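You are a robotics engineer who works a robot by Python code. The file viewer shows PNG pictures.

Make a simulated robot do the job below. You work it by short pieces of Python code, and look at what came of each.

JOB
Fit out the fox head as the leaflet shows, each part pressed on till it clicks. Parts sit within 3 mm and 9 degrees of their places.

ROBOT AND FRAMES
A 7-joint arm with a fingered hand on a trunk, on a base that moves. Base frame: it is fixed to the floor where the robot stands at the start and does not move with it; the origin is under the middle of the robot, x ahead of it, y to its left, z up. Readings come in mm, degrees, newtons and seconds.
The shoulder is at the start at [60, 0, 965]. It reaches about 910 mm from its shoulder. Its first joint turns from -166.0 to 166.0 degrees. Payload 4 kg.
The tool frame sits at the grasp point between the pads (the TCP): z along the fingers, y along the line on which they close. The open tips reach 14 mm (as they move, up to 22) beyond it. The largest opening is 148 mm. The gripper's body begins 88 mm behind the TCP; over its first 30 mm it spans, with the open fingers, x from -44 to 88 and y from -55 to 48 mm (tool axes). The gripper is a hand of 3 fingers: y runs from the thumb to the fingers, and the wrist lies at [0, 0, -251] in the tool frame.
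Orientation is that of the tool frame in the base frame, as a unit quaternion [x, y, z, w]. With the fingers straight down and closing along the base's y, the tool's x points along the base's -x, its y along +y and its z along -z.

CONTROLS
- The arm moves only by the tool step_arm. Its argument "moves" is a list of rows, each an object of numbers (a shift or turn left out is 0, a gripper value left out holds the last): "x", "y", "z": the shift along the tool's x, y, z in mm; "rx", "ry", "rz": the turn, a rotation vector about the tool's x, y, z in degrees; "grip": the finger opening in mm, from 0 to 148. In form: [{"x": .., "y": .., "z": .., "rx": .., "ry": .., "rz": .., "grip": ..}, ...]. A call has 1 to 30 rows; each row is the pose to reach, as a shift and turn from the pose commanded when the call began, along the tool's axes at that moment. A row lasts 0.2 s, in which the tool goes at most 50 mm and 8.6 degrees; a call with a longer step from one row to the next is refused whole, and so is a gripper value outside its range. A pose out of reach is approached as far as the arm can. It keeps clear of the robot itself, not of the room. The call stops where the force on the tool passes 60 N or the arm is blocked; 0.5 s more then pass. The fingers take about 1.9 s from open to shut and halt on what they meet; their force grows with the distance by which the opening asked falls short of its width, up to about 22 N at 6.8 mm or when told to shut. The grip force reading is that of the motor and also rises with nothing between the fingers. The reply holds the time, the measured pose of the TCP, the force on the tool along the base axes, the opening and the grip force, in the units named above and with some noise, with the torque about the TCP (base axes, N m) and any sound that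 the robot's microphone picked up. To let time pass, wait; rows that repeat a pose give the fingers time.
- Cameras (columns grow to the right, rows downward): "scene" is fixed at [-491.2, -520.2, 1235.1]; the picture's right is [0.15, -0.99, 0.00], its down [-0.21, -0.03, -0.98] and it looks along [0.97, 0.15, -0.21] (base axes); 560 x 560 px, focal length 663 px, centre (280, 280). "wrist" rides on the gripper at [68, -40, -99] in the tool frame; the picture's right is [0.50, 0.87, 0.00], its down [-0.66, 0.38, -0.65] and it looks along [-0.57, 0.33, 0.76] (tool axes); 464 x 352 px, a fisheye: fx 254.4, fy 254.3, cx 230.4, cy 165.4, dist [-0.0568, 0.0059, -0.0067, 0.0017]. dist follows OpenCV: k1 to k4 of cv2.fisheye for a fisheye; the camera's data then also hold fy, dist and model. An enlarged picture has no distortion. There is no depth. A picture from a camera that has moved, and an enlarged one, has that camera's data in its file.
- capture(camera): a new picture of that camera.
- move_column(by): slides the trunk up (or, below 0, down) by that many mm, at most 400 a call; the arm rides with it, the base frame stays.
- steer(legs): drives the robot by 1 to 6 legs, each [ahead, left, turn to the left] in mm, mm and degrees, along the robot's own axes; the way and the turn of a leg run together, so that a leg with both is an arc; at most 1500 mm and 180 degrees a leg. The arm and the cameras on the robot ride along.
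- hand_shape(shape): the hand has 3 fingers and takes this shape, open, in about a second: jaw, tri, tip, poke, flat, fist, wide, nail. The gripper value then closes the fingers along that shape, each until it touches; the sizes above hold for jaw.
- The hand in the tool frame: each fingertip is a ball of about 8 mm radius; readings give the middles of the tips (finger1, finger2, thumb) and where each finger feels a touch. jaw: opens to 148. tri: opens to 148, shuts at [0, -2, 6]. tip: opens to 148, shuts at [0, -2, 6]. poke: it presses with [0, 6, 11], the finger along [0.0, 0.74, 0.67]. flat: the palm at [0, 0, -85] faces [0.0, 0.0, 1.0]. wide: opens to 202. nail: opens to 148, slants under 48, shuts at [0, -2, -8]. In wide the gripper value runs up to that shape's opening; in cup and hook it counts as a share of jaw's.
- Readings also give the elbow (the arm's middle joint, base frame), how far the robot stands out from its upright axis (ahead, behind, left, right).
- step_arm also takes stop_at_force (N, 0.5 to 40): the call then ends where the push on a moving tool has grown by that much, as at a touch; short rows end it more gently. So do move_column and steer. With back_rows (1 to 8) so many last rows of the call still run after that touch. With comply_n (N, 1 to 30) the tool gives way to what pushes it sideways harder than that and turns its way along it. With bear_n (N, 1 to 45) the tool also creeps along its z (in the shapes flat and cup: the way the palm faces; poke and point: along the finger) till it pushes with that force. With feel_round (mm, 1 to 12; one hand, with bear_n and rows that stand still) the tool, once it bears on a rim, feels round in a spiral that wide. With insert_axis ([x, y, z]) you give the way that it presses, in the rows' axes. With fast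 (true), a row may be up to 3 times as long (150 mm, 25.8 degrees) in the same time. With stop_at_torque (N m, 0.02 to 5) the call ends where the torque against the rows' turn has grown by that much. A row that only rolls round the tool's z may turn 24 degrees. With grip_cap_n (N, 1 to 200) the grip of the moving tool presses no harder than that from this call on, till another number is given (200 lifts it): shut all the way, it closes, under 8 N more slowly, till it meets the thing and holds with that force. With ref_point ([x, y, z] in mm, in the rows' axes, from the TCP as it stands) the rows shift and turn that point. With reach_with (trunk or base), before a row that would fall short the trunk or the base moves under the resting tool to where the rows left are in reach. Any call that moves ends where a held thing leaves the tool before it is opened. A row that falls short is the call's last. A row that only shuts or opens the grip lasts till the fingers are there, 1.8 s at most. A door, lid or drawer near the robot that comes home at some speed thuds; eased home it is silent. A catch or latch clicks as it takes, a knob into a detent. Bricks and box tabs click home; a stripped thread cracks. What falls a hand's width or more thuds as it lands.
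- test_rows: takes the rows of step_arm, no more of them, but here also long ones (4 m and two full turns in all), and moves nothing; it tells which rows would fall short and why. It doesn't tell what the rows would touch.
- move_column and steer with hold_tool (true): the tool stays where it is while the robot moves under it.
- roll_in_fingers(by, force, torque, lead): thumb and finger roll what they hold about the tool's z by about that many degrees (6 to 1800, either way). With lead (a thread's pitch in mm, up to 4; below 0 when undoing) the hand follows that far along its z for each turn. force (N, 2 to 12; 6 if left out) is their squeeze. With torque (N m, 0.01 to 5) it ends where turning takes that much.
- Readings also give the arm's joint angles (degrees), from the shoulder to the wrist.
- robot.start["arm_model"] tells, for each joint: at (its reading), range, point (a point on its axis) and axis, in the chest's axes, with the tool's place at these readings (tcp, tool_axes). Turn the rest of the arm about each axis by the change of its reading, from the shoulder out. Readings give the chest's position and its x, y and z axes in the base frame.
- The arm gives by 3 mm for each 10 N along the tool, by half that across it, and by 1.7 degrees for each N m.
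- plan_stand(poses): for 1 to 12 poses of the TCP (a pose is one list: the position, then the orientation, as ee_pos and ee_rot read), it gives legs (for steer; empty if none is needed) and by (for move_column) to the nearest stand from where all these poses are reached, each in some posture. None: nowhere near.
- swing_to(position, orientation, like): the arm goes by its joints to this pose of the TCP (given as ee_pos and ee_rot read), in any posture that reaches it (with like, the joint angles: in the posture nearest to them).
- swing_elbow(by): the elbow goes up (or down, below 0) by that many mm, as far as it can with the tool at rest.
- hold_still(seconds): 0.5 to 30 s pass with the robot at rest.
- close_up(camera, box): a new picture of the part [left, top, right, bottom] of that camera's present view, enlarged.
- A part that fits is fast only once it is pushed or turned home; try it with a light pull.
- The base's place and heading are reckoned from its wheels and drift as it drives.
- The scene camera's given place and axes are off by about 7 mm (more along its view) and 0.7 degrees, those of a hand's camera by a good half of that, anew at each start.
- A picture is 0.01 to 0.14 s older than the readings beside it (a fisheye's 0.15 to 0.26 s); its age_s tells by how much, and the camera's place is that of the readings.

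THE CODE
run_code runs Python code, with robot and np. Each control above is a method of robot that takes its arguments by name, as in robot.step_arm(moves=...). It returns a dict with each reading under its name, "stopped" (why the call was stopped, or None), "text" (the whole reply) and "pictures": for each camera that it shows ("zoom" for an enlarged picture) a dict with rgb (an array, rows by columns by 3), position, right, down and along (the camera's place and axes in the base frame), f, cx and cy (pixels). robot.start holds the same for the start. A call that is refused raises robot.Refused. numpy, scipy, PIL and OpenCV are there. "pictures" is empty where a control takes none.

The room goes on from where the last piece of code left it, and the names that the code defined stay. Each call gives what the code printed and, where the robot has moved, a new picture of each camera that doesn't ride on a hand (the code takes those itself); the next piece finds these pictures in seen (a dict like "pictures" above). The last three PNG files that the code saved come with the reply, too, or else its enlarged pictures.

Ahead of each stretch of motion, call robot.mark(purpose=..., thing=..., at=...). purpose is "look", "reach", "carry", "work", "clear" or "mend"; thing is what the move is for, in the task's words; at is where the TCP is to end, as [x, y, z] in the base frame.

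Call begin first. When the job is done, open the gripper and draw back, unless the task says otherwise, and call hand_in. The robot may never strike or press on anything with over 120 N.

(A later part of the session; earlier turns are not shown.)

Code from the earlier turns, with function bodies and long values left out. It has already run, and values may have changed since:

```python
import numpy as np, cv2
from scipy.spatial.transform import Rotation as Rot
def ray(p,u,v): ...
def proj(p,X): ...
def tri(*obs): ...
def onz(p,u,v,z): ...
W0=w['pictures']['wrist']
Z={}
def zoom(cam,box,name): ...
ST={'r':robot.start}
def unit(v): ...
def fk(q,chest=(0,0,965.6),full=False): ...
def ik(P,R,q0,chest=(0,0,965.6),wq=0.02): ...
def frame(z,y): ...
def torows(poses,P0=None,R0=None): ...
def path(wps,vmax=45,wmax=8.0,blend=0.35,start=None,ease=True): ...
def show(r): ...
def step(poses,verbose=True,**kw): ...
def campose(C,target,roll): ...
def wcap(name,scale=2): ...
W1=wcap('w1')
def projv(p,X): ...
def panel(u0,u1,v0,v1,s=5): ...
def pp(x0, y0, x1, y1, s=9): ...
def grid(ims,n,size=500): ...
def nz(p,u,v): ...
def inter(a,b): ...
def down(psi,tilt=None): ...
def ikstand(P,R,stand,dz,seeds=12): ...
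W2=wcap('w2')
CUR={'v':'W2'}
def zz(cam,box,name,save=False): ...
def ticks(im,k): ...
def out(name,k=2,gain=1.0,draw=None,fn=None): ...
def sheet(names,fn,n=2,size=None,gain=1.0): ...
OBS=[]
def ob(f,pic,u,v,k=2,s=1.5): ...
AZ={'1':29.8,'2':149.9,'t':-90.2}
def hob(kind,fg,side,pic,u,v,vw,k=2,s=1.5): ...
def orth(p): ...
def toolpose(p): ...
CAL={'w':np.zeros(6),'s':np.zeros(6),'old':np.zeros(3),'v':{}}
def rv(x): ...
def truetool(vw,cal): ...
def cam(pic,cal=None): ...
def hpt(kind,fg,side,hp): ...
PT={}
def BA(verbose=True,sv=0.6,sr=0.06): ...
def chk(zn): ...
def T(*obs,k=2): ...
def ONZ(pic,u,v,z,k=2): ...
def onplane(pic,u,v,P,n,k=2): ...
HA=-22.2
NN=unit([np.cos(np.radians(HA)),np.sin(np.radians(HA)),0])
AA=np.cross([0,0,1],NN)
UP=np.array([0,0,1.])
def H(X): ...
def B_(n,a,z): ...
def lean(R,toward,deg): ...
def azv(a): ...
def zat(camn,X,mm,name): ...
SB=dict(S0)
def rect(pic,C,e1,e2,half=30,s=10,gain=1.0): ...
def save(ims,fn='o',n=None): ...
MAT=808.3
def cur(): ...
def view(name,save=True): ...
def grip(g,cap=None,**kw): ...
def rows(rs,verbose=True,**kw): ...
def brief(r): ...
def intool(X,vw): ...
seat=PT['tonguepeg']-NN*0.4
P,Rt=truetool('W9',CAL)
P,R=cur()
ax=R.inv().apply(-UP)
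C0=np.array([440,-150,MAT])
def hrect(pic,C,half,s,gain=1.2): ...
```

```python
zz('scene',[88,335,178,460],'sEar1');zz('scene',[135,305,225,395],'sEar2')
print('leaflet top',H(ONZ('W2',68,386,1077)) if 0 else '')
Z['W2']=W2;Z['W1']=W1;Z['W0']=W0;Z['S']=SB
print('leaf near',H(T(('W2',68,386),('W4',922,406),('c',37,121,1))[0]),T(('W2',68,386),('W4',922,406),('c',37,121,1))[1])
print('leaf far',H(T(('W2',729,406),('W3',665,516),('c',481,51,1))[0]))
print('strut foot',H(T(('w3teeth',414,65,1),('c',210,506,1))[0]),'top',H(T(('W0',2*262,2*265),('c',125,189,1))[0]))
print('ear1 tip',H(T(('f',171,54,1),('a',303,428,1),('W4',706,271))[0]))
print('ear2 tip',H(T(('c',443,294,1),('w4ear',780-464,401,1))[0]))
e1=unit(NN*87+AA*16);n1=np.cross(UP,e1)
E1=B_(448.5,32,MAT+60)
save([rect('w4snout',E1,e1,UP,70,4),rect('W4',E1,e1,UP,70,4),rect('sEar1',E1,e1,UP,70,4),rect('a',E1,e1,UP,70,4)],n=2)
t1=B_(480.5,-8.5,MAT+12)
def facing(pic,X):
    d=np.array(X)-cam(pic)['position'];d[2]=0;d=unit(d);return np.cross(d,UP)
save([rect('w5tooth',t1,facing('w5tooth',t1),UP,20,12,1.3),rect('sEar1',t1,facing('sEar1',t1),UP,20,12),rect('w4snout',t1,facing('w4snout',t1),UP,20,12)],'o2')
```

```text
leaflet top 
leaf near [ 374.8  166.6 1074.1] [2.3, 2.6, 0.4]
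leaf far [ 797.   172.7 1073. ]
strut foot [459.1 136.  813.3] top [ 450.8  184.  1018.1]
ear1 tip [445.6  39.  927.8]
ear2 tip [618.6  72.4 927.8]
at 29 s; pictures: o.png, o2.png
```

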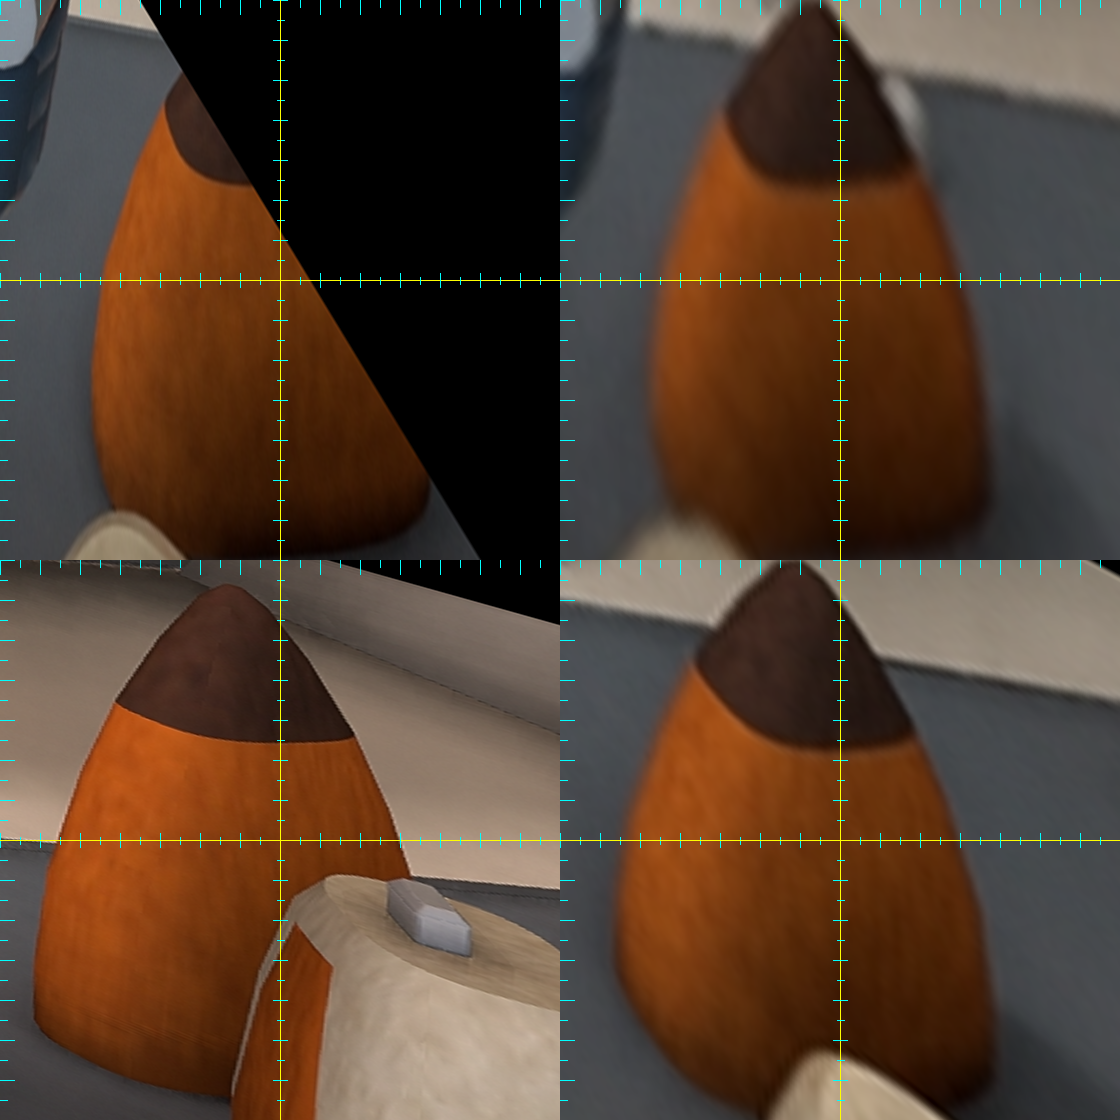

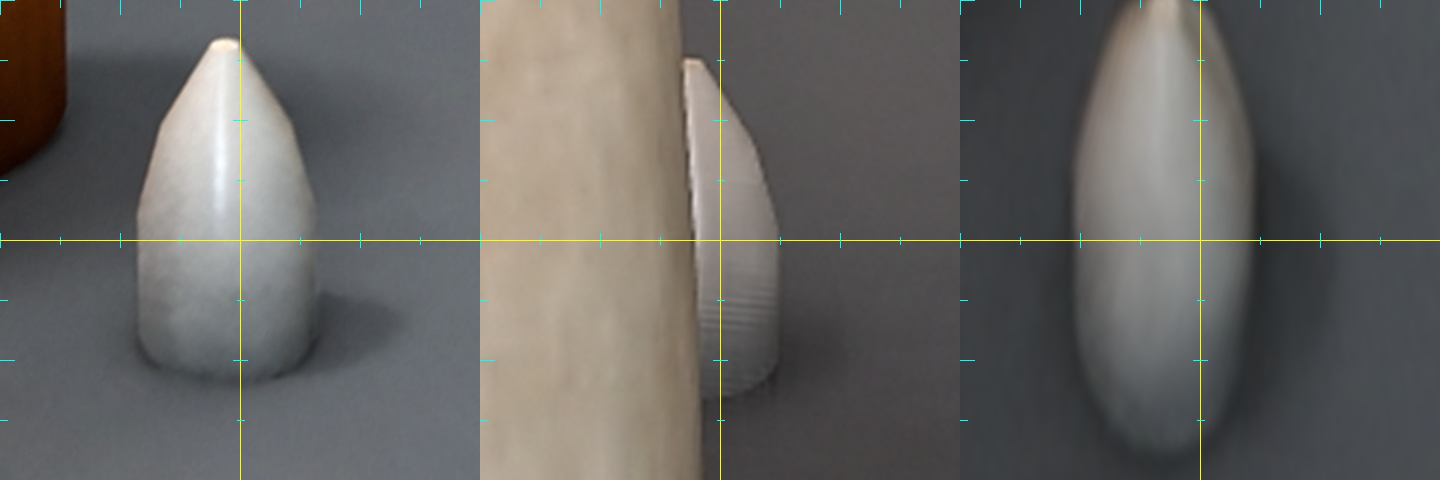

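```python
from scipy.spatial import cKDTree
def seg(a,b,r0,r1=None,n=6):
    r1=r0 if r1 is None else r1
    return [(np.array(a)+(np.array(b)-np.array(a))*t,r0+(r1-r0)*t) for t in np.linspace(0,1,n)]
def handsph(gap,tipz=5.5):
    gaps=gap if hasattr(gap,'__len__') else [gap]*3
    S=[];L=[]
    for fg,g in zip('12t',gaps):
        r=8+g/2;rs=[8,19,40,82]
        mid=(np.interp(r,rs,[46,52,61,66.7]),np.interp(r,rs,[-38,-39,-44,-47.5]));di=(np.interp(r,rs,[26,36,51,78.3]),np.interp(r,rs,[-8,-8,-11,-15.6]))
        a=np.radians(AZ[fg]);f=lambda p:np.array([p[0]*np.cos(a),p[0]*np.sin(a),p[1]])
        s=seg(f((r,tipz)),f(di),8.5,10,4)+seg(f(di),f(mid),9.5,12 if fg=='t' else 11)+seg(f(mid),f((36,-93)),11,11,8)
        S+=s;L+=['f'+fg]*len(s)
    for z,Rr in [(-97,34),(-112,34),(-130,27),(-150,21),(-170,21),(-190,19),(-210,19),(-230,19)]:
        for a in np.arange(0,360,20):S.append((np.array([Rr*np.cos(np.radians(a)),Rr*np.sin(np.radians(a)),z]),12));L.append('body')
    S.append((np.array([0,0,-97.]),12));L.append('body')
    S.append((np.array([0,0,-251.]),42));L.append('wrist')
    s=seg((70,-41,-101),(80,-47,-116),15,15,3)+seg((38,-22,-112),(66,-39,-112),7);S+=s;L+=['cam']*len(s)
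    return np.array([x[0] for x in S]),np.array([x[1] for x in S]),L
def loft(C,e1,ax,prof,pw=2.3,n=48,dh=2.5):
    e2=np.cross(ax,e1);prof=np.array(prof,float);o=[];t=np.linspace(0,2*np.pi,n,endpoint=False)
    c,s=np.sign(np.cos(t))*np.abs(np.cos(t))**(2/pw),np.sign(np.sin(t))*np.abs(np.sin(t))**(2/pw)
    for h in np.r_[np.arange(0,prof[-1,0],dh),prof[-1,0]]:
        a,b=np.interp(h,prof[:,0],prof[:,1]),np.interp(h,prof[:,0],prof[:,2])
        for k in ([1] if h<prof[-1,0] else [1,.75,.5,.25,0]):o.append(C+h*ax+k*(a*c[:,None]*e1+b*s[:,None]*e2))
    return np.vstack(o)
def quad(a,b,c,st=5):
    a,b,c=map(np.array,(a,b,c));u=np.linspace(0,1,int(np.linalg.norm(b-a)/st)+2);v=np.linspace(0,1,int(np.linalg.norm(c-a)/st)+2)
    return (a+u[:,None,None]*(b-a)+v[None,:,None]*(c-a)).reshape(-1,3)
def trian(a,b,c,st=5):
    a,b,c=map(np.array,(a,b,c));n=60;return np.array([a+i/n*(b-a)+j/n*(c-a) for i in range(n+1) for j in range(n+1-i)])
def box(n0,n1,a0,a1,z0,z1):
    g=np.array(np.meshgrid(np.linspace(n0,n1,8),np.linspace(a0,a1,12),np.linspace(z0,z1,8))).reshape(3,-1).T
    return g[:,:1]*NN+g[:,1:2]*AA+g[:,2:]*UP
def hd(a):return NN*np.cos(np.radians(a))+AA*np.sin(np.radians(a))
EARP=[(0,42,17),(30,42,17),(60,35,15.5),(90,22,11),(120,3,3)];TOOTHP=[(0,7.5,7.5),(10,7.5,7.5),(17.5,5.6,5.6),(24.5,1.2,1.2)]
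SNP=[(0,39,25),(30,38,24),(70,30,20),(84,25,17)]
OB={}
OB['ear1']=loft(B_(446,35,MAT),hd(10),UP,EARP);OB['ear2']=loft(B_(618,72,MAT),hd(-52),UP,EARP)
OB['snout']=loft(B_(397,-47,MAT),hd(65),UP,SNP,2.8)
OB['tooth1']=loft(B_(480,-7,MAT),NN,UP,TOOTHP,2);OB['tooth2']=loft(B_(492,104,MAT),NN,UP,TOOTHP,2)
OB['tongue']=loft(B_(554,-192,913.3),NN,UP,[(0,22.5,14),(13,22,13.5),(16,17,7)],2.4)
OB['leaflet']=np.vstack([quad(B_(375,166,1075),B_(797,172,1075),B_(375,325,812)),trian(B_(459,136,812),B_(455,186,1020),B_(455,315,812)),trian(B_(715,138,812),B_(715,190,1020),B_(715,318,812))])
g=quad(B_(586,-192-80,915),B_(586,-192+80,915),B_(586,-192-80,1068),3);hh=np.array([H(x) for x in g]);OB['face']=g[(np.abs((hh[:,1]+192)/75)**3+np.abs((hh[:,2]-992)/84)**3)<1]
OB['snoutpeg']=box(565,586,-209,-175,959,972.5);OB['eyepegs']=np.vstack([box(575,586,-240,-228,1008,1030),box(575,586,-156,-144,1008,1030)])
TR={}
def clear(P,R,gap,skip=(),only=None,tipz=5.5):
    C,Rr,L=handsph(gap,tipz);W=R.apply(C)+P;o={}
    for k,v in OB.items():
        if k in skip or (only and k not in only):continue
        if k not in TR or TR[k][0] is not v:TR[k]=(v,cKDTree(v))
        d=TR[k][1].query(W)[0]-Rr;i=d.argmin()
        if d[i]<30:o[k]=(round(float(d[i]),1),L[i])
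    return o
def Yr(Y):return down(HA+Y-90)
for nm,C in [('tooth1',B_(480,-7,MAT+15)),('tooth2',B_(492,104,MAT+15))]:
    for Y in range(-20,180,10):print(nm,Y,clear(C,Yr(Y),32,skip=[nm]))
tR,tL=PT['toothR'].copy(),PT['toothL'].copy();tR[2]=tL[2]=913.5
for nm,C,oth in [('R',tR,tL),('L',tL,tR)]:
    OB['oth']=loft(oth,NN,UP,TOOTHP,2)
    for Y in range(35,90,5):print(nm,Y,clear(C+UP*15,Yr(Y),14,tipz=4))
del OB['oth']
```

```text
tooth1 -20 {'ear1': (-5.5, 'ft'), 'snout': (20.5, 'ft')}
tooth1 -10 {'ear1': (1.2, 'body'), 'snout': (11.9, 'ft')}
tooth1 0 {'ear1': (1.4, 'body'), 'snout': (3.8, 'ft')}
tooth1 10 {'ear1': (-1.5, 'f1'), 'snout': (-2.6, 'ft')}
tooth1 20 {'ear1': (-8.4, 'f1'), 'snout': (-4.9, 'ft')}
tooth1 30 {'ear1': (-9.7, 'f1'), 'snout': (-2.1, 'ft')}
tooth1 40 {'ear1': (-9.3, 'f1'), 'snout': (4.2, 'ft')}
tooth1 50 {'ear1': (-9.5, 'f1'), 'snout': (12.2, 'ft')}
tooth1 60 {'ear1': (-10.0, 'f1'), 'snout': (20.1, 'cam')}
tooth1 70 {'ear1': (-9.1, 'f1'), 'snout': (17.0, 'cam')}
tooth1 80 {'ear1': (-9.6, 'f1'), 'snout': (17.0, 'cam')}
tooth1 90 {'ear1': (-9.7, 'f1'), 'snout': (17.0, 'cam')}
tooth1 100 {'ear1': (-4.5, 'f1'), 'snout': (18.0, 'cam')}
tooth1 110 {'ear1': (1.2, 'body'), 'snout': (12.9, 'f1')}
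tooth1 120 {'ear1': (1.4, 'body'), 'snout': (4.8, 'f1')}
tooth1 130 {'ear1': (-1.4, 'f2'), 'snout': (-1.6, 'f1')}
tooth1 140 {'ear1': (-8.4, 'f2'), 'snout': (-3.9, 'f1')}
tooth1 150 {'ear1': (-9.7, 'f2'), 'snout': (-1.1, 'f1')}
tooth1 160 {'ear1': (-9.4, 'f2'), 'snout': (5.2, 'f1')}
tooth1 170 {'ear1': (-9.5, 'f2'), 'snout': (13.2, 'f1')}
tooth2 -20 {'ear1': (9.7, 'f2'), 'leaflet': (4.4, 'cam')}
tooth2 -10 {'ear1': (17.1, 'f2'), 'leaflet': (-11.3, 'cam')}
tooth2 0 {'ear1': (24.7, 'f2'), 'leaflet': (-9.2, 'cam')}
tooth2 10 {'ear1': (26.1, 'body'), 'leaflet': (2.4, 'cam')}
tooth2 20 {'ear1': (22.8, 'ft'), 'leaflet': (13.2, 'cam')}
tooth2 30 {'ear1': (13.6, 'ft'), 'leaflet': (21.1, 'body')}
tooth2 40 {'ear1': (5.5, 'ft'), 'leaflet': (13.6, 'f1')}
tooth2 50 {'ear1': (-1.7, 'ft'), 'leaflet': (4.5, 'f1')}
tooth2 60 {'ear1': (-6.7, 'ft'), 'leaflet': (-4.1, 'f1')}
tooth2 70 {'ear1': (-9.1, 'ft'), 'leaflet': (-7.7, 'f1')}
tooth2 80 {'ear1': (-6.4, 'ft'), 'leaflet': (0.4, 'f1')}
tooth2 90 {'ear1': (0.5, 'ft'), 'leaflet': (6.7, 'f1')}
tooth2 100 {'ear1': (1.9, 'cam'), 'leaflet': (13.1, 'f1')}
tooth2 110 {'ear1': (-11.1, 'cam'), 'leaflet': (19.5, 'f1')}
tooth2 120 {'ear1': (-14.0, 'cam'), 'leaflet': (21.7, 'wrist')}
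tooth2 130 {'ear1': (-1.9, 'cam'), 'leaflet': (21.1, 'body')}
tooth2 140 {'ear1': (10.2, 'cam'), 'leaflet': (21.7, 'wrist')}
tooth2 150 {'ear1': (14.6, 'f1'), 'leaflet': (21.1, 'body')}
tooth2 160 {'ear1': (6.5, 'f1'), 'leaflet': (13.7, 'f2')}
tooth2 170 {'ear1': (-0.7, 'f1'), 'leaflet': (4.5, 'f2')}
R 35 {'tongue': (-6.3, 'f2'), 'face': (10.7, 'f2'), 'snoutpeg': (-10.1, 'f2'), 'eyepegs': (13.2, 'body'), 'oth': (15.1, 'ft')}
R 40 {'tongue': (-6.1, 'f2'), 'face': (9.1, 'f2'), 'snoutpeg': (-9.8, 'f2'), 'eyepegs': (13.0, 'body'), 'oth': (13.3, 'ft')}
R 45 {'tongue': (-5.3, 'f2'), 'face': (7.8, 'f2'), 'snoutpeg': (-9.4, 'f2'), 'eyepegs': (12.5, 'body'), 'oth': (11.5, 'ft')}
R 50 {'tongue': (-4.1, 'f2'), 'face': (6.9, 'f2'), 'snoutpeg': (-10.4, 'f2'), 'eyepegs': (12.6, 'body'), 'oth': (9.3, 'ft')}
R 55 {'tongue': (-2.8, 'f2'), 'face': (6.3, 'f2'), 'snoutpeg': (-9.8, 'f2'), 'eyepegs': (13.2, 'body'), 'oth': (7.0, 'ft')}
R 60 {'tongue': (-1.2, 'f2'), 'face': (6.1, 'f2'), 'snoutpeg': (-8.6, 'f2'), 'eyepegs': (12.3, 'f2'), 'oth': (4.6, 'ft')}
R 65 {'tongue': (0.5, 'f2'), 'face': (6.3, 'f2'), 'snoutpeg': (-4.5, 'f2'), 'eyepegs': (10.0, 'f2'), 'oth': (2.0, 'ft')}
R 70 {'tongue': (2.2, 'f2'), 'face': (6.9, 'f2'), 'snoutpeg': (-0.5, 'f2'), 'eyepegs': (8.4, 'f2'), 'oth': (-0.3, 'ft')}
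R 75 {'tongue': (4.0, 'f2'), 'face': (7.8, 'f2'), 'snoutpeg': (3.5, 'f2'), 'eyepegs': (7.6, 'f2'), 'oth': (-2.6, 'ft')}
R 80 {'tongue': (5.8, 'f2'), 'face': (9.1, 'f2'), 'snoutpeg': (7.4, 'f2'), 'eyepegs': (7.8, 'f2'), 'oth': (-4.8, 'ft')}
R 85 {'tongue': (5.8, 'ft'), 'face': (10.8, 'f2'), 'snoutpeg': (11.4, 'f2'), 'eyepegs': (8.8, 'f2'), 'oth': (-6.2, 'ft')}
L 35 {'tongue': (5.4, 'f1'), 'face': (10.3, 'f2'), 'snoutpeg': (10.7, 'f2'), 'eyepegs': (8.3, 'f2'), 'oth': (-6.4, 'f1')}
L 40 {'tongue': (5.2, 'f2'), 'face': (8.6, 'f2'), 'snoutpeg': (6.8, 'f2'), 'eyepegs': (7.4, 'f2'), 'oth': (-5.1, 'f1')}
L 45 {'tongue': (3.4, 'f2'), 'face': (7.3, 'f2'), 'snoutpeg': (2.9, 'f2'), 'eyepegs': (7.4, 'f2'), 'oth': (-3.1, 'f1')}
L 50 {'tongue': (1.7, 'f2'), 'face': (6.4, 'f2'), 'snoutpeg': (-1.1, 'f2'), 'eyepegs': (8.3, 'f2'), 'oth': (-0.8, 'f1')}
L 55 {'tongue': (-0.1, 'f2'), 'face': (5.8, 'f2'), 'snoutpeg': (-5.1, 'f2'), 'eyepegs': (10.0, 'f2'), 'oth': (1.5, 'f1')}
L 60 {'tongue': (-1.7, 'f2'), 'face': (5.6, 'f2'), 'snoutpeg': (-8.9, 'f2'), 'eyepegs': (12.4, 'f2'), 'oth': (4.1, 'f1')}
L 65 {'tongue': (-3.3, 'f2'), 'face': (5.8, 'f2'), 'snoutpeg': (-9.7, 'f2'), 'eyepegs': (12.8, 'body'), 'oth': (6.6, 'f1')}
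L 70 {'tongue': (-4.7, 'f2'), 'face': (6.4, 'f2'), 'snoutpeg': (-10.3, 'f2'), 'eyepegs': (12.2, 'body'), 'oth': (8.8, 'f1')}
L 75 {'tongue': (-5.6, 'f2'), 'face': (7.3, 'f2'), 'snoutpeg': (-9.8, 'f2'), 'eyepegs': (12.2, 'body'), 'oth': (11.1, 'f1')}
L 80 {'tongue': (-6.3, 'f2'), 'face': (8.7, 'f2'), 'snoutpeg': (-9.6, 'f2'), 'eyepegs': (12.8, 'body'), 'oth': (13.0, 'f1')}
L 85 {'tongue': (-6.1, 'f2'), 'face': (10.3, 'f2'), 'snoutpeg': (-9.9, 'f2'), 'eyepegs': (12.8, 'body'), 'oth': (14.7, 'f1')}
at 29 s; pictures: none, as the robot has not moved
```

```python
def YL(Y,deg,rel=180):return lean(Yr(Y),hd(Y+rel),deg)
def tcp_for(base,R,h=9.5,tz=5.0):return base+UP*h-R.apply([0,0,tz])
for nm,C,Ys in [('tooth1',B_(480,-7,MAT),range(100,130,4)),('tooth2',B_(492,104,MAT),range(15,45,5))]:
    for Y in Ys:
        R_=YL(Y,5.5);print(nm,Y,clear(tcp_for(C,R_),R_,30,skip=[nm]))
for Y in range(70,95,4):
    R_=YL(Y,5.5);print('R',Y,clear(tcp_for(tR,R_),R_,14,tipz=4),clear(tcp_for(tR,R_),R_,24,tipz=5))
OB['oth']=loft(tR,NN,UP,TOOTHP,2)
for Y in range(48,64,2):
    R_=YL(Y,5.5);print('L',Y,clear(tcp_for(tL,R_),R_,14,tipz=4),clear(tcp_for(tL,R_),R_,24,tipz=5))
del OB['oth']
```

```text
tooth1 100 {'ear1': (0.3, 'f1'), 'snout': (15.3, 'cam')}
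tooth1 104 {'ear1': (3.7, 'f1'), 'snout': (15.5, 'f1')}
tooth1 108 {'ear1': (7.1, 'f1'), 'snout': (12.3, 'f1')}
tooth1 112 {'ear1': (10.2, 'f1'), 'snout': (9.3, 'f1')}
tooth1 116 {'ear1': (9.5, 'f2'), 'snout': (6.3, 'f1')}
tooth1 120 {'ear1': (6.8, 'f2'), 'snout': (3.8, 'f1')}
tooth1 124 {'ear1': (4.2, 'f2'), 'snout': (1.6, 'f1')}
tooth1 128 {'ear1': (1.5, 'f2'), 'snout': (0.0, 'f1')}
tooth2 15 {'ear1': (19.2, 'body'), 'leaflet': (17.5, 'cam')}
tooth2 20 {'ear1': (18.6, 'body'), 'leaflet': (19.7, 'body')}
tooth2 25 {'ear1': (16.8, 'ft'), 'leaflet': (20.4, 'body')}
tooth2 30 {'ear1': (12.1, 'ft'), 'leaflet': (18.2, 'f1')}
tooth2 35 {'ear1': (7.5, 'ft'), 'leaflet': (14.3, 'f1')}
tooth2 40 {'ear1': (3.0, 'ft'), 'leaflet': (10.2, 'f1')}
R 70 {'tongue': (1.9, 'f2'), 'face': (8.3, 'f2'), 'snoutpeg': (-4.1, 'f2'), 'eyepegs': (14.2, 'f2')} {'tongue': (1.7, 'f2'), 'face': (5.8, 'f2'), 'snoutpeg': (-3.7, 'f2'), 'eyepegs': (13.3, 'f2')}
R 74 {'tongue': (3.3, 'f2'), 'face': (8.8, 'f2'), 'snoutpeg': (-1.3, 'f2'), 'eyepegs': (12.6, 'f2')} {'tongue': (3.4, 'f2'), 'face': (6.3, 'f2'), 'snoutpeg': (-0.5, 'f2'), 'eyepegs': (11.6, 'f2')}
R 78 {'tongue': (4.7, 'f2'), 'face': (9.5, 'f2'), 'snoutpeg': (1.7, 'f2'), 'eyepegs': (11.4, 'f2')} {'tongue': (5.1, 'f2'), 'face': (7.1, 'f2'), 'snoutpeg': (2.5, 'f2'), 'eyepegs': (10.3, 'f2')}
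R 82 {'tongue': (6.1, 'f2'), 'face': (10.4, 'f2'), 'snoutpeg': (4.7, 'f2'), 'eyepegs': (10.7, 'f2')} {'tongue': (6.5, 'f2'), 'face': (8.0, 'f2'), 'snoutpeg': (5.5, 'f2'), 'eyepegs': (9.6, 'f2')}
R 86 {'tongue': (5.4, 'ft'), 'face': (11.5, 'f2'), 'snoutpeg': (7.8, 'f2'), 'eyepegs': (10.4, 'f2')} {'tongue': (5.5, 'ft'), 'face': (9.2, 'f2'), 'snoutpeg': (8.6, 'f2'), 'eyepegs': (9.3, 'f2')}
R 90 {'tongue': (4.0, 'ft'), 'face': (12.8, 'f2'), 'snoutpeg': (10.8, 'f2'), 'eyepegs': (10.7, 'f2')} {'tongue': (4.1, 'ft'), 'face': (10.6, 'f2'), 'snoutpeg': (11.7, 'f2'), 'eyepegs': (9.6, 'f2')}
R 94 {'tongue': (2.5, 'ft'), 'face': (14.4, 'f2'), 'snoutpeg': (13.9, 'f2'), 'eyepegs': (11.4, 'f2')} {'tongue': (2.7, 'ft'), 'face': (12.2, 'f2'), 'snoutpeg': (14.8, 'f2'), 'eyepegs': (10.4, 'f2')}
L 48 {'tongue': (2.9, 'f2'), 'face': (9.6, 'f2'), 'snoutpeg': (3.5, 'f2'), 'eyepegs': (10.4, 'f2'), 'oth': (-0.0, 'f1')} {'tongue': (2.5, 'f2'), 'face': (7.1, 'f2'), 'snoutpeg': (3.5, 'f2'), 'eyepegs': (9.2, 'f2'), 'oth': (-1.6, 'f1')}
L 50 {'tongue': (2.3, 'f2'), 'face': (9.1, 'f2'), 'snoutpeg': (1.9, 'f2'), 'eyepegs': (10.2, 'f2'), 'oth': (0.8, 'f1')} {'tongue': (1.8, 'f2'), 'face': (6.7, 'f2'), 'snoutpeg': (1.9, 'f2'), 'eyepegs': (9.0, 'f2'), 'oth': (-0.6, 'f1')}
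L 52 {'tongue': (1.6, 'f2'), 'face': (8.7, 'f2'), 'snoutpeg': (0.4, 'f2'), 'eyepegs': (10.1, 'f2'), 'oth': (1.7, 'f1')} {'tongue': (1.1, 'f2'), 'face': (6.2, 'f2'), 'snoutpeg': (0.4, 'f2'), 'eyepegs': (9.0, 'f2'), 'oth': (0.4, 'f1')}
L 54 {'tongue': (0.9, 'f2'), 'face': (8.4, 'f2'), 'snoutpeg': (-1.2, 'f2'), 'eyepegs': (10.2, 'f2'), 'oth': (2.6, 'f1')} {'tongue': (0.2, 'f2'), 'face': (5.9, 'f2'), 'snoutpeg': (-1.1, 'f2'), 'eyepegs': (9.1, 'f2'), 'oth': (1.4, 'f1')}
L 56 {'tongue': (0.2, 'f2'), 'face': (8.2, 'f2'), 'snoutpeg': (-2.7, 'f2'), 'eyepegs': (10.4, 'f2'), 'oth': (3.6, 'f1')} {'tongue': (-0.6, 'f2'), 'face': (5.6, 'f2'), 'snoutpeg': (-2.6, 'f2'), 'eyepegs': (9.3, 'f2'), 'oth': (2.4, 'f1')}
L 58 {'tongue': (-0.5, 'f2'), 'face': (7.9, 'f2'), 'snoutpeg': (-4.3, 'f2'), 'eyepegs': (10.7, 'f2'), 'oth': (4.6, 'f1')} {'tongue': (-1.4, 'f2'), 'face': (5.4, 'f2'), 'snoutpeg': (-4.1, 'f2'), 'eyepegs': (9.7, 'f2'), 'oth': (3.5, 'f1')}
L 60 {'tongue': (-1.1, 'f2'), 'face': (7.8, 'f2'), 'snoutpeg': (-5.8, 'f2'), 'eyepegs': (11.1, 'f2'), 'oth': (5.5, 'f1')} {'tongue': (-2.2, 'f2'), 'face': (5.3, 'f2'), 'snoutpeg': (-5.8, 'f2'), 'eyepegs': (10.2, 'f2'), 'oth': (4.5, 'f1')}
L 62 {'tongue': (-1.7, 'f2'), 'face': (7.7, 'f2'), 'snoutpeg': (-7.4, 'f2'), 'eyepegs': (11.6, 'f2'), 'oth': (6.4, 'f1')} {'tongue': (-3.0, 'f2'), 'face': (5.1, 'f2'), 'snoutpeg': (-7.4, 'f2'), 'eyepegs': (10.8, 'f2'), 'oth': (5.5, 'f1')}
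at 29 s; pictures: none, as the robot has not moved
```

```python
def pathclear(ps,g0,skip=()):
    worst={};g=g0;prev=cur()
    for p in ps:
        if len(p)>2 and p[2] is not None:g=p[2]
        for t in(.5,1):
            Pm=prev[0]+(p[0]-prev[0])*t;Rm=prev[1]*Rot.from_rotvec((prev[1].inv()*p[1]).as_rotvec()*t)
            for k,v in clear(Pm,Rm,g,skip).items():
                if k not in worst or v[0]<worst[k][0]:worst[k]=v
        prev=p
    return worst
def slerp(a,b,t):return a*Rot.from_rotvec((a.inv()*b).as_rotvec()*t)
P,R=cur()
T1=np.r_[PT['tooth1'][:2],MAT];print(H(T1))
R1=YL(112,5.5);G1=tcp_for(T1,R1)
ps=[(P,R,42),(P+UP*2,R,42)]+path([(P+UP*18-NN*8,R,42),(P+UP*35-NN*70+AA*20,slerp(R,R1,.15),42),(G1+UP*135-AA*15,slerp(R,R1,.9),30),(G1+UP*100,R1,30),(G1+UP*28,R1,30)],vmax=36,start=(P+UP*2,R))
print(len(ps),pathclear(ps,30),robot.test_rows(moves=torows(ps))['text'])
```

```text
[480.2  -7.2 808.3]
20 {'tongue': (2.5, 'f1'), 'face': (6.8, 'body'), 'snoutpeg': (14.0, 'f2'), 'eyepegs': (6.1, 'f2'), 'ear1': (11.6, 'f1'), 'snout': (15.6, 'f1'), 'tooth1': (15.5, 'ft')} every row is in reach
fingertips at the last pose, as now bent (base frame): [[428.0, -185.0, 848.0], [460.0, -189.0, 850.0], [445.0, -196.0, 852.0]]
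at 29 s; pictures: scene
```

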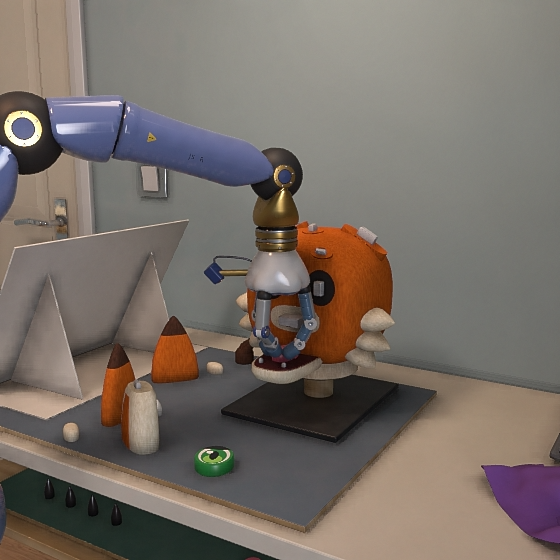

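```python
robot.mark(purpose='clear',thing='tongue',at=P.round().tolist())
r=rows([dict(grip=42)],False)
robot.mark(purpose='reach',thing='tooth (first)',at=G1.round().tolist())
ps=path([(P+UP*18-NN*8,R,42),(P+UP*35-NN*70+AA*20,slerp(R,R1,.15),42),(G1+UP*135-AA*15,slerp(R,R1,.9),30),(G1+UP*100,R1,30),(G1+UP*28,R1,30)],vmax=36,start=(P,R))
r=robot.step_arm(moves=torows(ps,P+UP*1.5,R));ST['r']=r;brief(r)
view('W11');zat('wrist',T1+UP*12,60,'w11t');zat('scene',T1+UP*40,130,'s11t');zat('scene',seat+UP*5,100,'sTongue');
out('w11t');save([Z['s11t']['rgb'],Z['sTongue']['rgb']])
```

```text
time_s: 35.0 | ee_pos: [444.8, -187.3, 849.4] | ee_rot: [0.002, 0.999, 0.049, 0.001] | ft_force: [0.9, -0.9, -1.1] | ft_torque: [0.01, 0.02, 0.05] | finger_gap: 29.7 | gripper_force: 0.1 | fingertips: [[18.1, 11.5, 6.0], [-20.0, 10.6, 6.0], [-0.4, -23.1, 6.4]]
at 35 s; pictures: scene, W11.png, w11t.png, o.png
```

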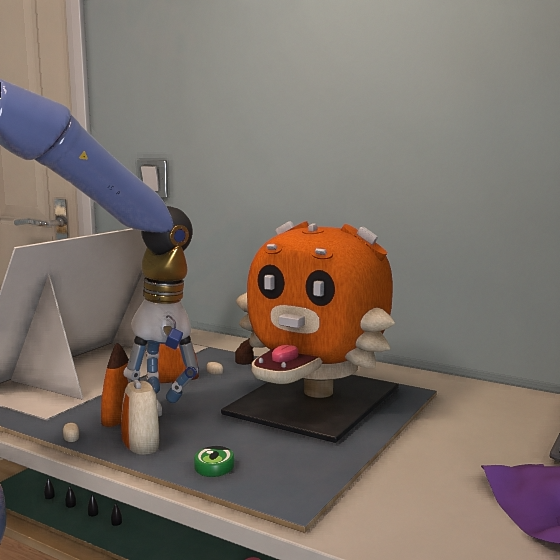

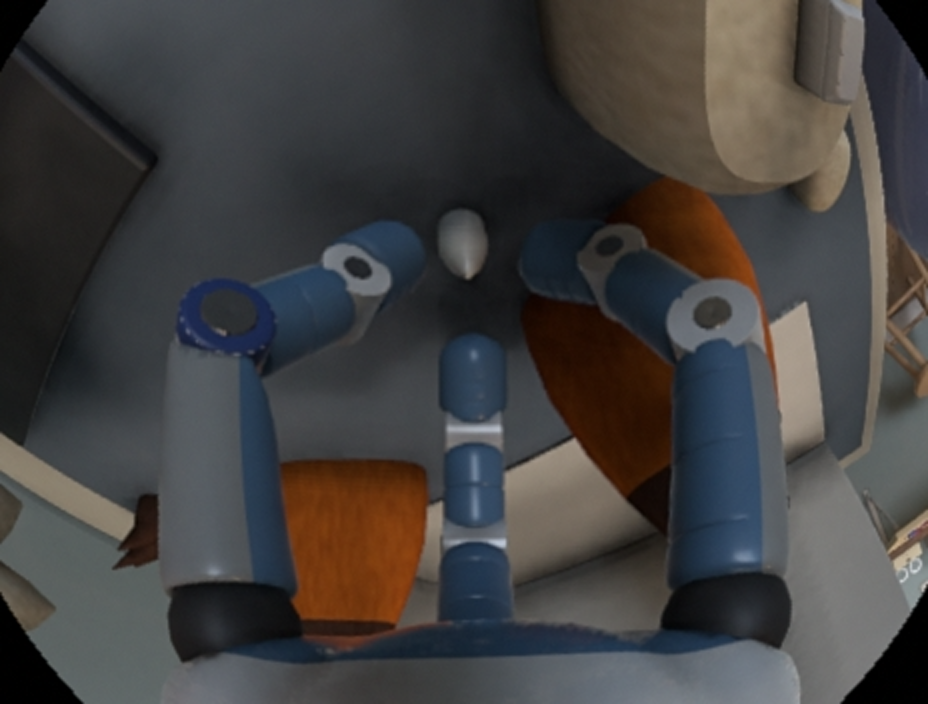

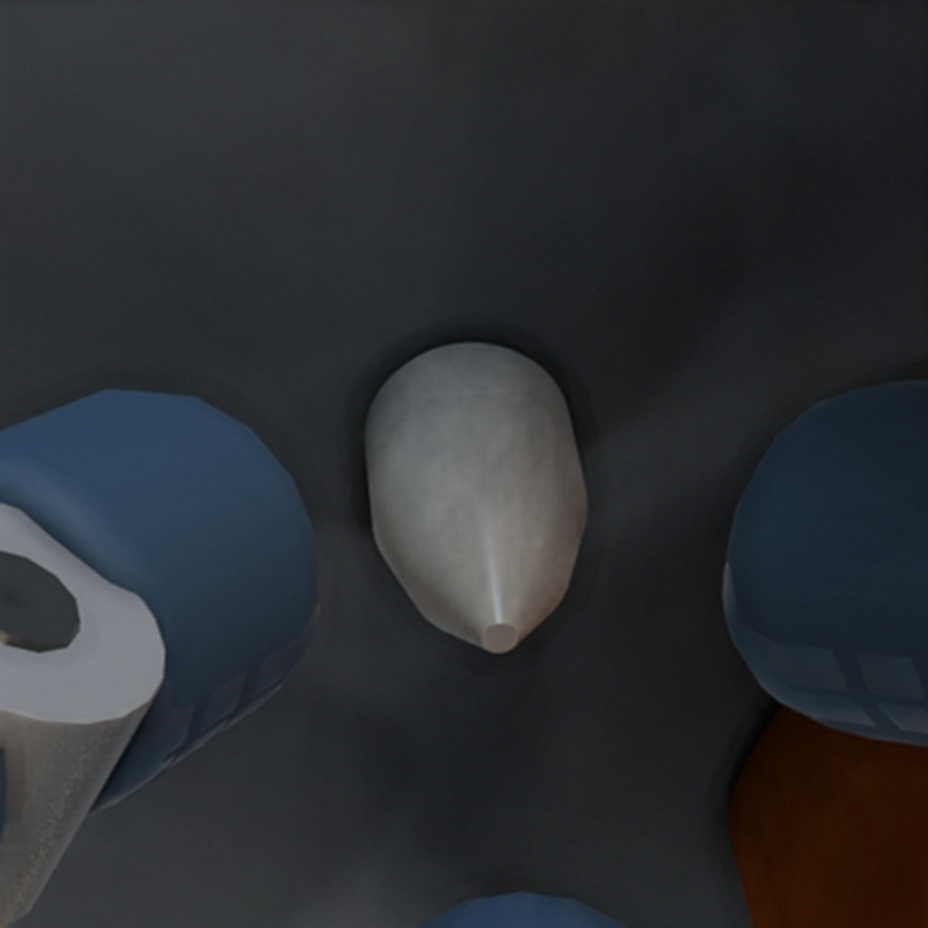

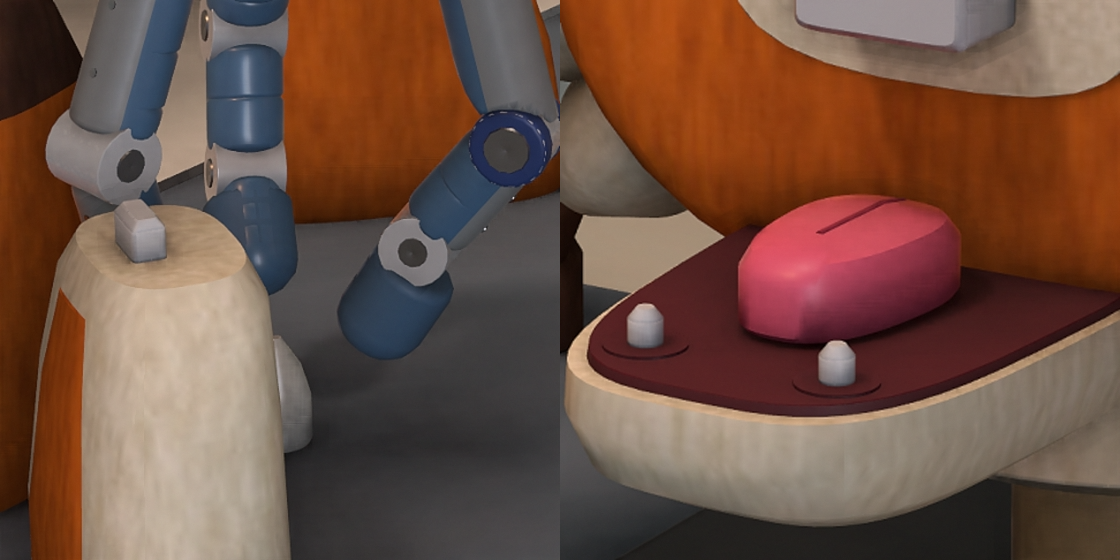

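```python
zat('wrist',PT['plateR'],80,'w11p');zat('wrist',PT['nosepeg'],40,'w11n');zz('wrist',[150,105,210,165],'w11a');zz('wrist',[84,127,144,187],'w11b');zz('wrist',[135,215,235,315],'w11ear');zz('wrist',[45,235,105,295],'w11tuft')
zz('wrist',[265,0,430,165],'w11sn')
sheet(['w11p','w11n','w11a','w11b','w11ear','w11sn'],'sh',3,gain=1.5)
```

```text
at 35 s; pictures: sh.png
```

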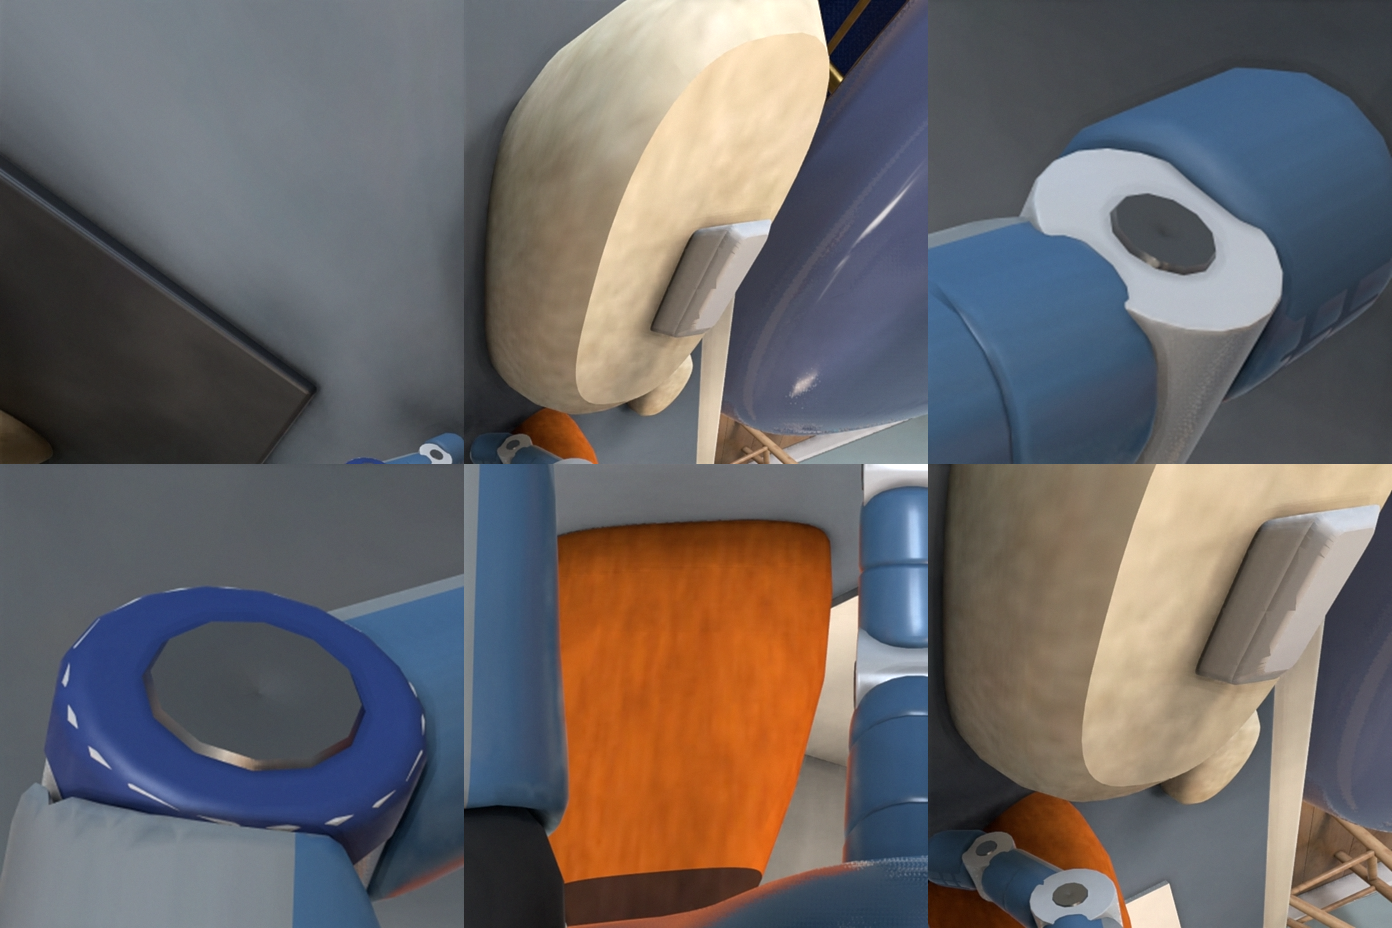

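```python
ob('tooth1','w11t',499,637);ob('tooth1','s11t',275,337,1,2);ob('plateR','w11p',314,390,1,2)
ob('11td','w11a',1164-928,232,1,2);ob('11td','s11t',412,252,1);ob('11tm','w11b',260,690-464,1,3);ob('11tm','s11t',507,149,1)
ob('nosepeg','w11sn',1323-928,588-464,1,6)
def BA2():
    BA(False,1.2,0.3)
    print('w',CAL['w'].round(2).tolist(),'s',CAL['s'].round(2).tolist(),CUR['v'],CAL['v'].get(CUR['v'],np.zeros(6)).round(2).tolist())
    for ft,pic,u,v,s in OBS:
        if ft in PT and sum(o[0]==ft for o in OBS)>1:
            e=proj(cam(pic),PT[ft])-[u,v]
            if np.abs(e/s).max()>2:print('  resid',ft,pic,e)
BA2()
print(PT['tooth1'],H(PT['tooth1']),intool(PT['11td'],'W11'),intool(PT['11tm'],'W11'))
P,R=cur();print(P,np.degrees((R1*R.inv()).as_rotvec()))
T1=PT['tooth1'].copy();T1[2]=MAT
save([rect('w11t',T1+UP*z,-AA,NN,15,14,1.8) for z in (0,10,24)])
```

```text
w [2.36, -3.95, -2.39, -0.39, -0.21, 0.52] s [-1.93, 4.05, -4.88, -0.12, -0.43, -0.5] W11 [-0.87, -0.8, 0.89, -0.03, 0.15, 0.01]
[ 442.7 -186.5  834. ] [480.3  -5.4 834. ] [  7.5 -33.2 -12.2] [  8.6 -53.3 -40. ]
[ 442.9 -186.9  850.2] [-0.2 -0.1  0.1]
at 35 s; pictures: o.png
```

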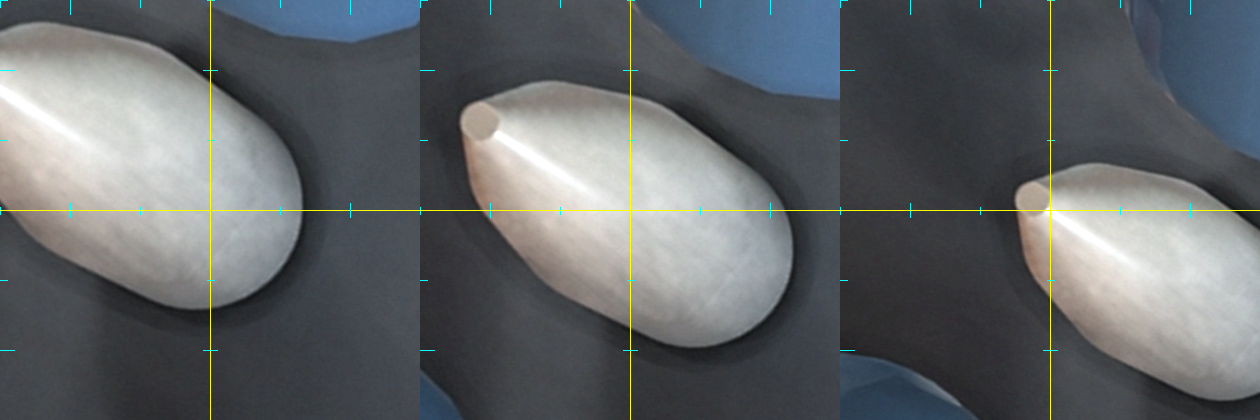

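```python
T1[2]=809.2
G1=tcp_for(T1,R1,10.7,6)
ps=path([(G1,R1,None)],vmax=10)
r=step(ps,verbose=False);brief(r)
if r['ft_force'][2]<3:
    r=rows([dict(grip=0)],grip_cap_n=10)
view('W12',False);zat('wrist',T1+UP*12,70,'w12t');zat('scene',T1+UP*20,100,'s12t');save([Z['w12t']['rgb'],Z['s12t']['rgb']])
```

```text
time_s: 36.1 | ee_pos: [444.9, -188.0, 826.8] | ee_rot: [0.003, 0.999, 0.049, 0.001] | ft_force: [0.6, 0.4, 0.7] | ft_torque: [0.02, 0.01, -0.02] | finger_gap: 29.8 | gripper_force: 0.1 | fingertips: [[18.1, 11.5, 6.0], [-20.0, 10.6, 6.0], [-0.4, -23.1, 6.4]] | touch: [-, -, [0.3, -23.7, 15.9]]
time_s: 37.4 | ee_pos: [445.1, -187.9, 826.6] | ee_rot: [0.003, 0.999, 0.049, 0.002] | ft_force: [0.2, -0.2, -0.1] | mean force: [0.12, 0.15, 0.66] | ft_torque: [0.01, 0.01, -0.01] | finger_gap: 11.3 | gripper_force: 7.7 | fingertips: [[11.1, 7.1, 6.4], [-11.5, 6.1, 5.9], [-0.3, -14.4, 5.1]] | touch: [[6.5, 3.2, 6.4], [-5.8, 3.5, 6.0], [-0.2, -7.9, 6.1]]
at 37 s; pictures: scene, o.png
```

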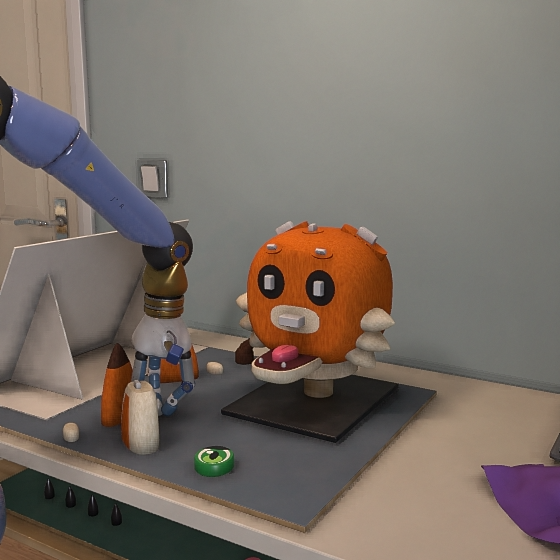

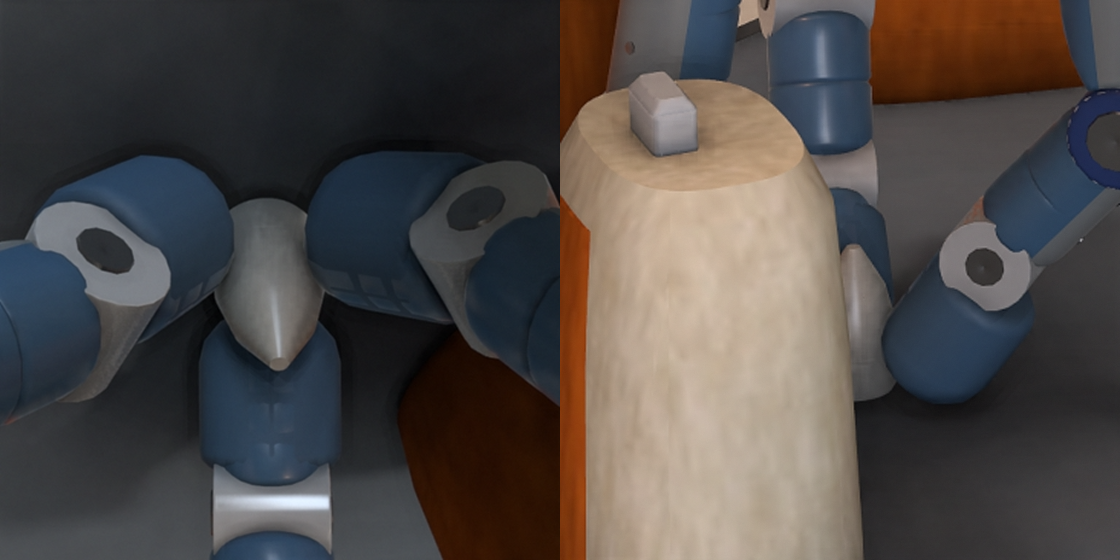

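```python
CAL['v']['W12']=CAL['v']['W11'].copy()
del OB['tooth1']
P,R=cur();offT=np.array([0.2,-1.5,17.7])
tR=PT['toothR'].copy();tR[2]=913.5
Rp=YL(85,5.5);Ph=tR+UP*11-Rp.apply(offT)
ps=path([(P+UP*105,R,None),(Ph+UP*32-NN*35+AA*25,Rp,None),(Ph+UP*14,Rp,None),(Ph,Rp,None)],vmax=32,blend=0.45)
print(len(ps),pathclear(ps,12))
robot.mark(purpose='carry',thing='tooth (first)',at=(Ph-UP*11).round().tolist())
r=step(ps,verbose=False);brief(r)
view('W13');zat('wrist',tR+UP*15,80,'w13t');zat('scene',tR+UP*20,90,'s13t');out('w13t',gain=1.4);out('s13t')
```

```text
11 {'ear1': (11.5, 'f1'), 'snout': (14.6, 'f1'), 'eyepegs': (3.7, 'f2'), 'face': (11.1, 'f2'), 'snoutpeg': (8.5, 'f2'), 'tongue': (8.5, 'ft')}
time_s: 40.1 | ee_pos: [419.0, -357.0, 940.2] | ee_rot: [0.234, 0.971, 0.045, 0.013] | ft_force: [-0.1, 0.1, -0.4] | ft_torque: [-0.02, -0.02, -0.02] | finger_gap: 10.3 | gripper_force: 10.1 | fingertips: [[11.1, 7.1, 6.4], [-11.5, 6.1, 5.9], [-0.8, -13.4, 6.3]] | touch: [[6.3, 3.6, 5.9], [-6.4, 3.4, 6.8], [-0.4, -8.0, 6.4]]
at 40 s; pictures: scene, W13.png, w13t.png, s13t.png
```

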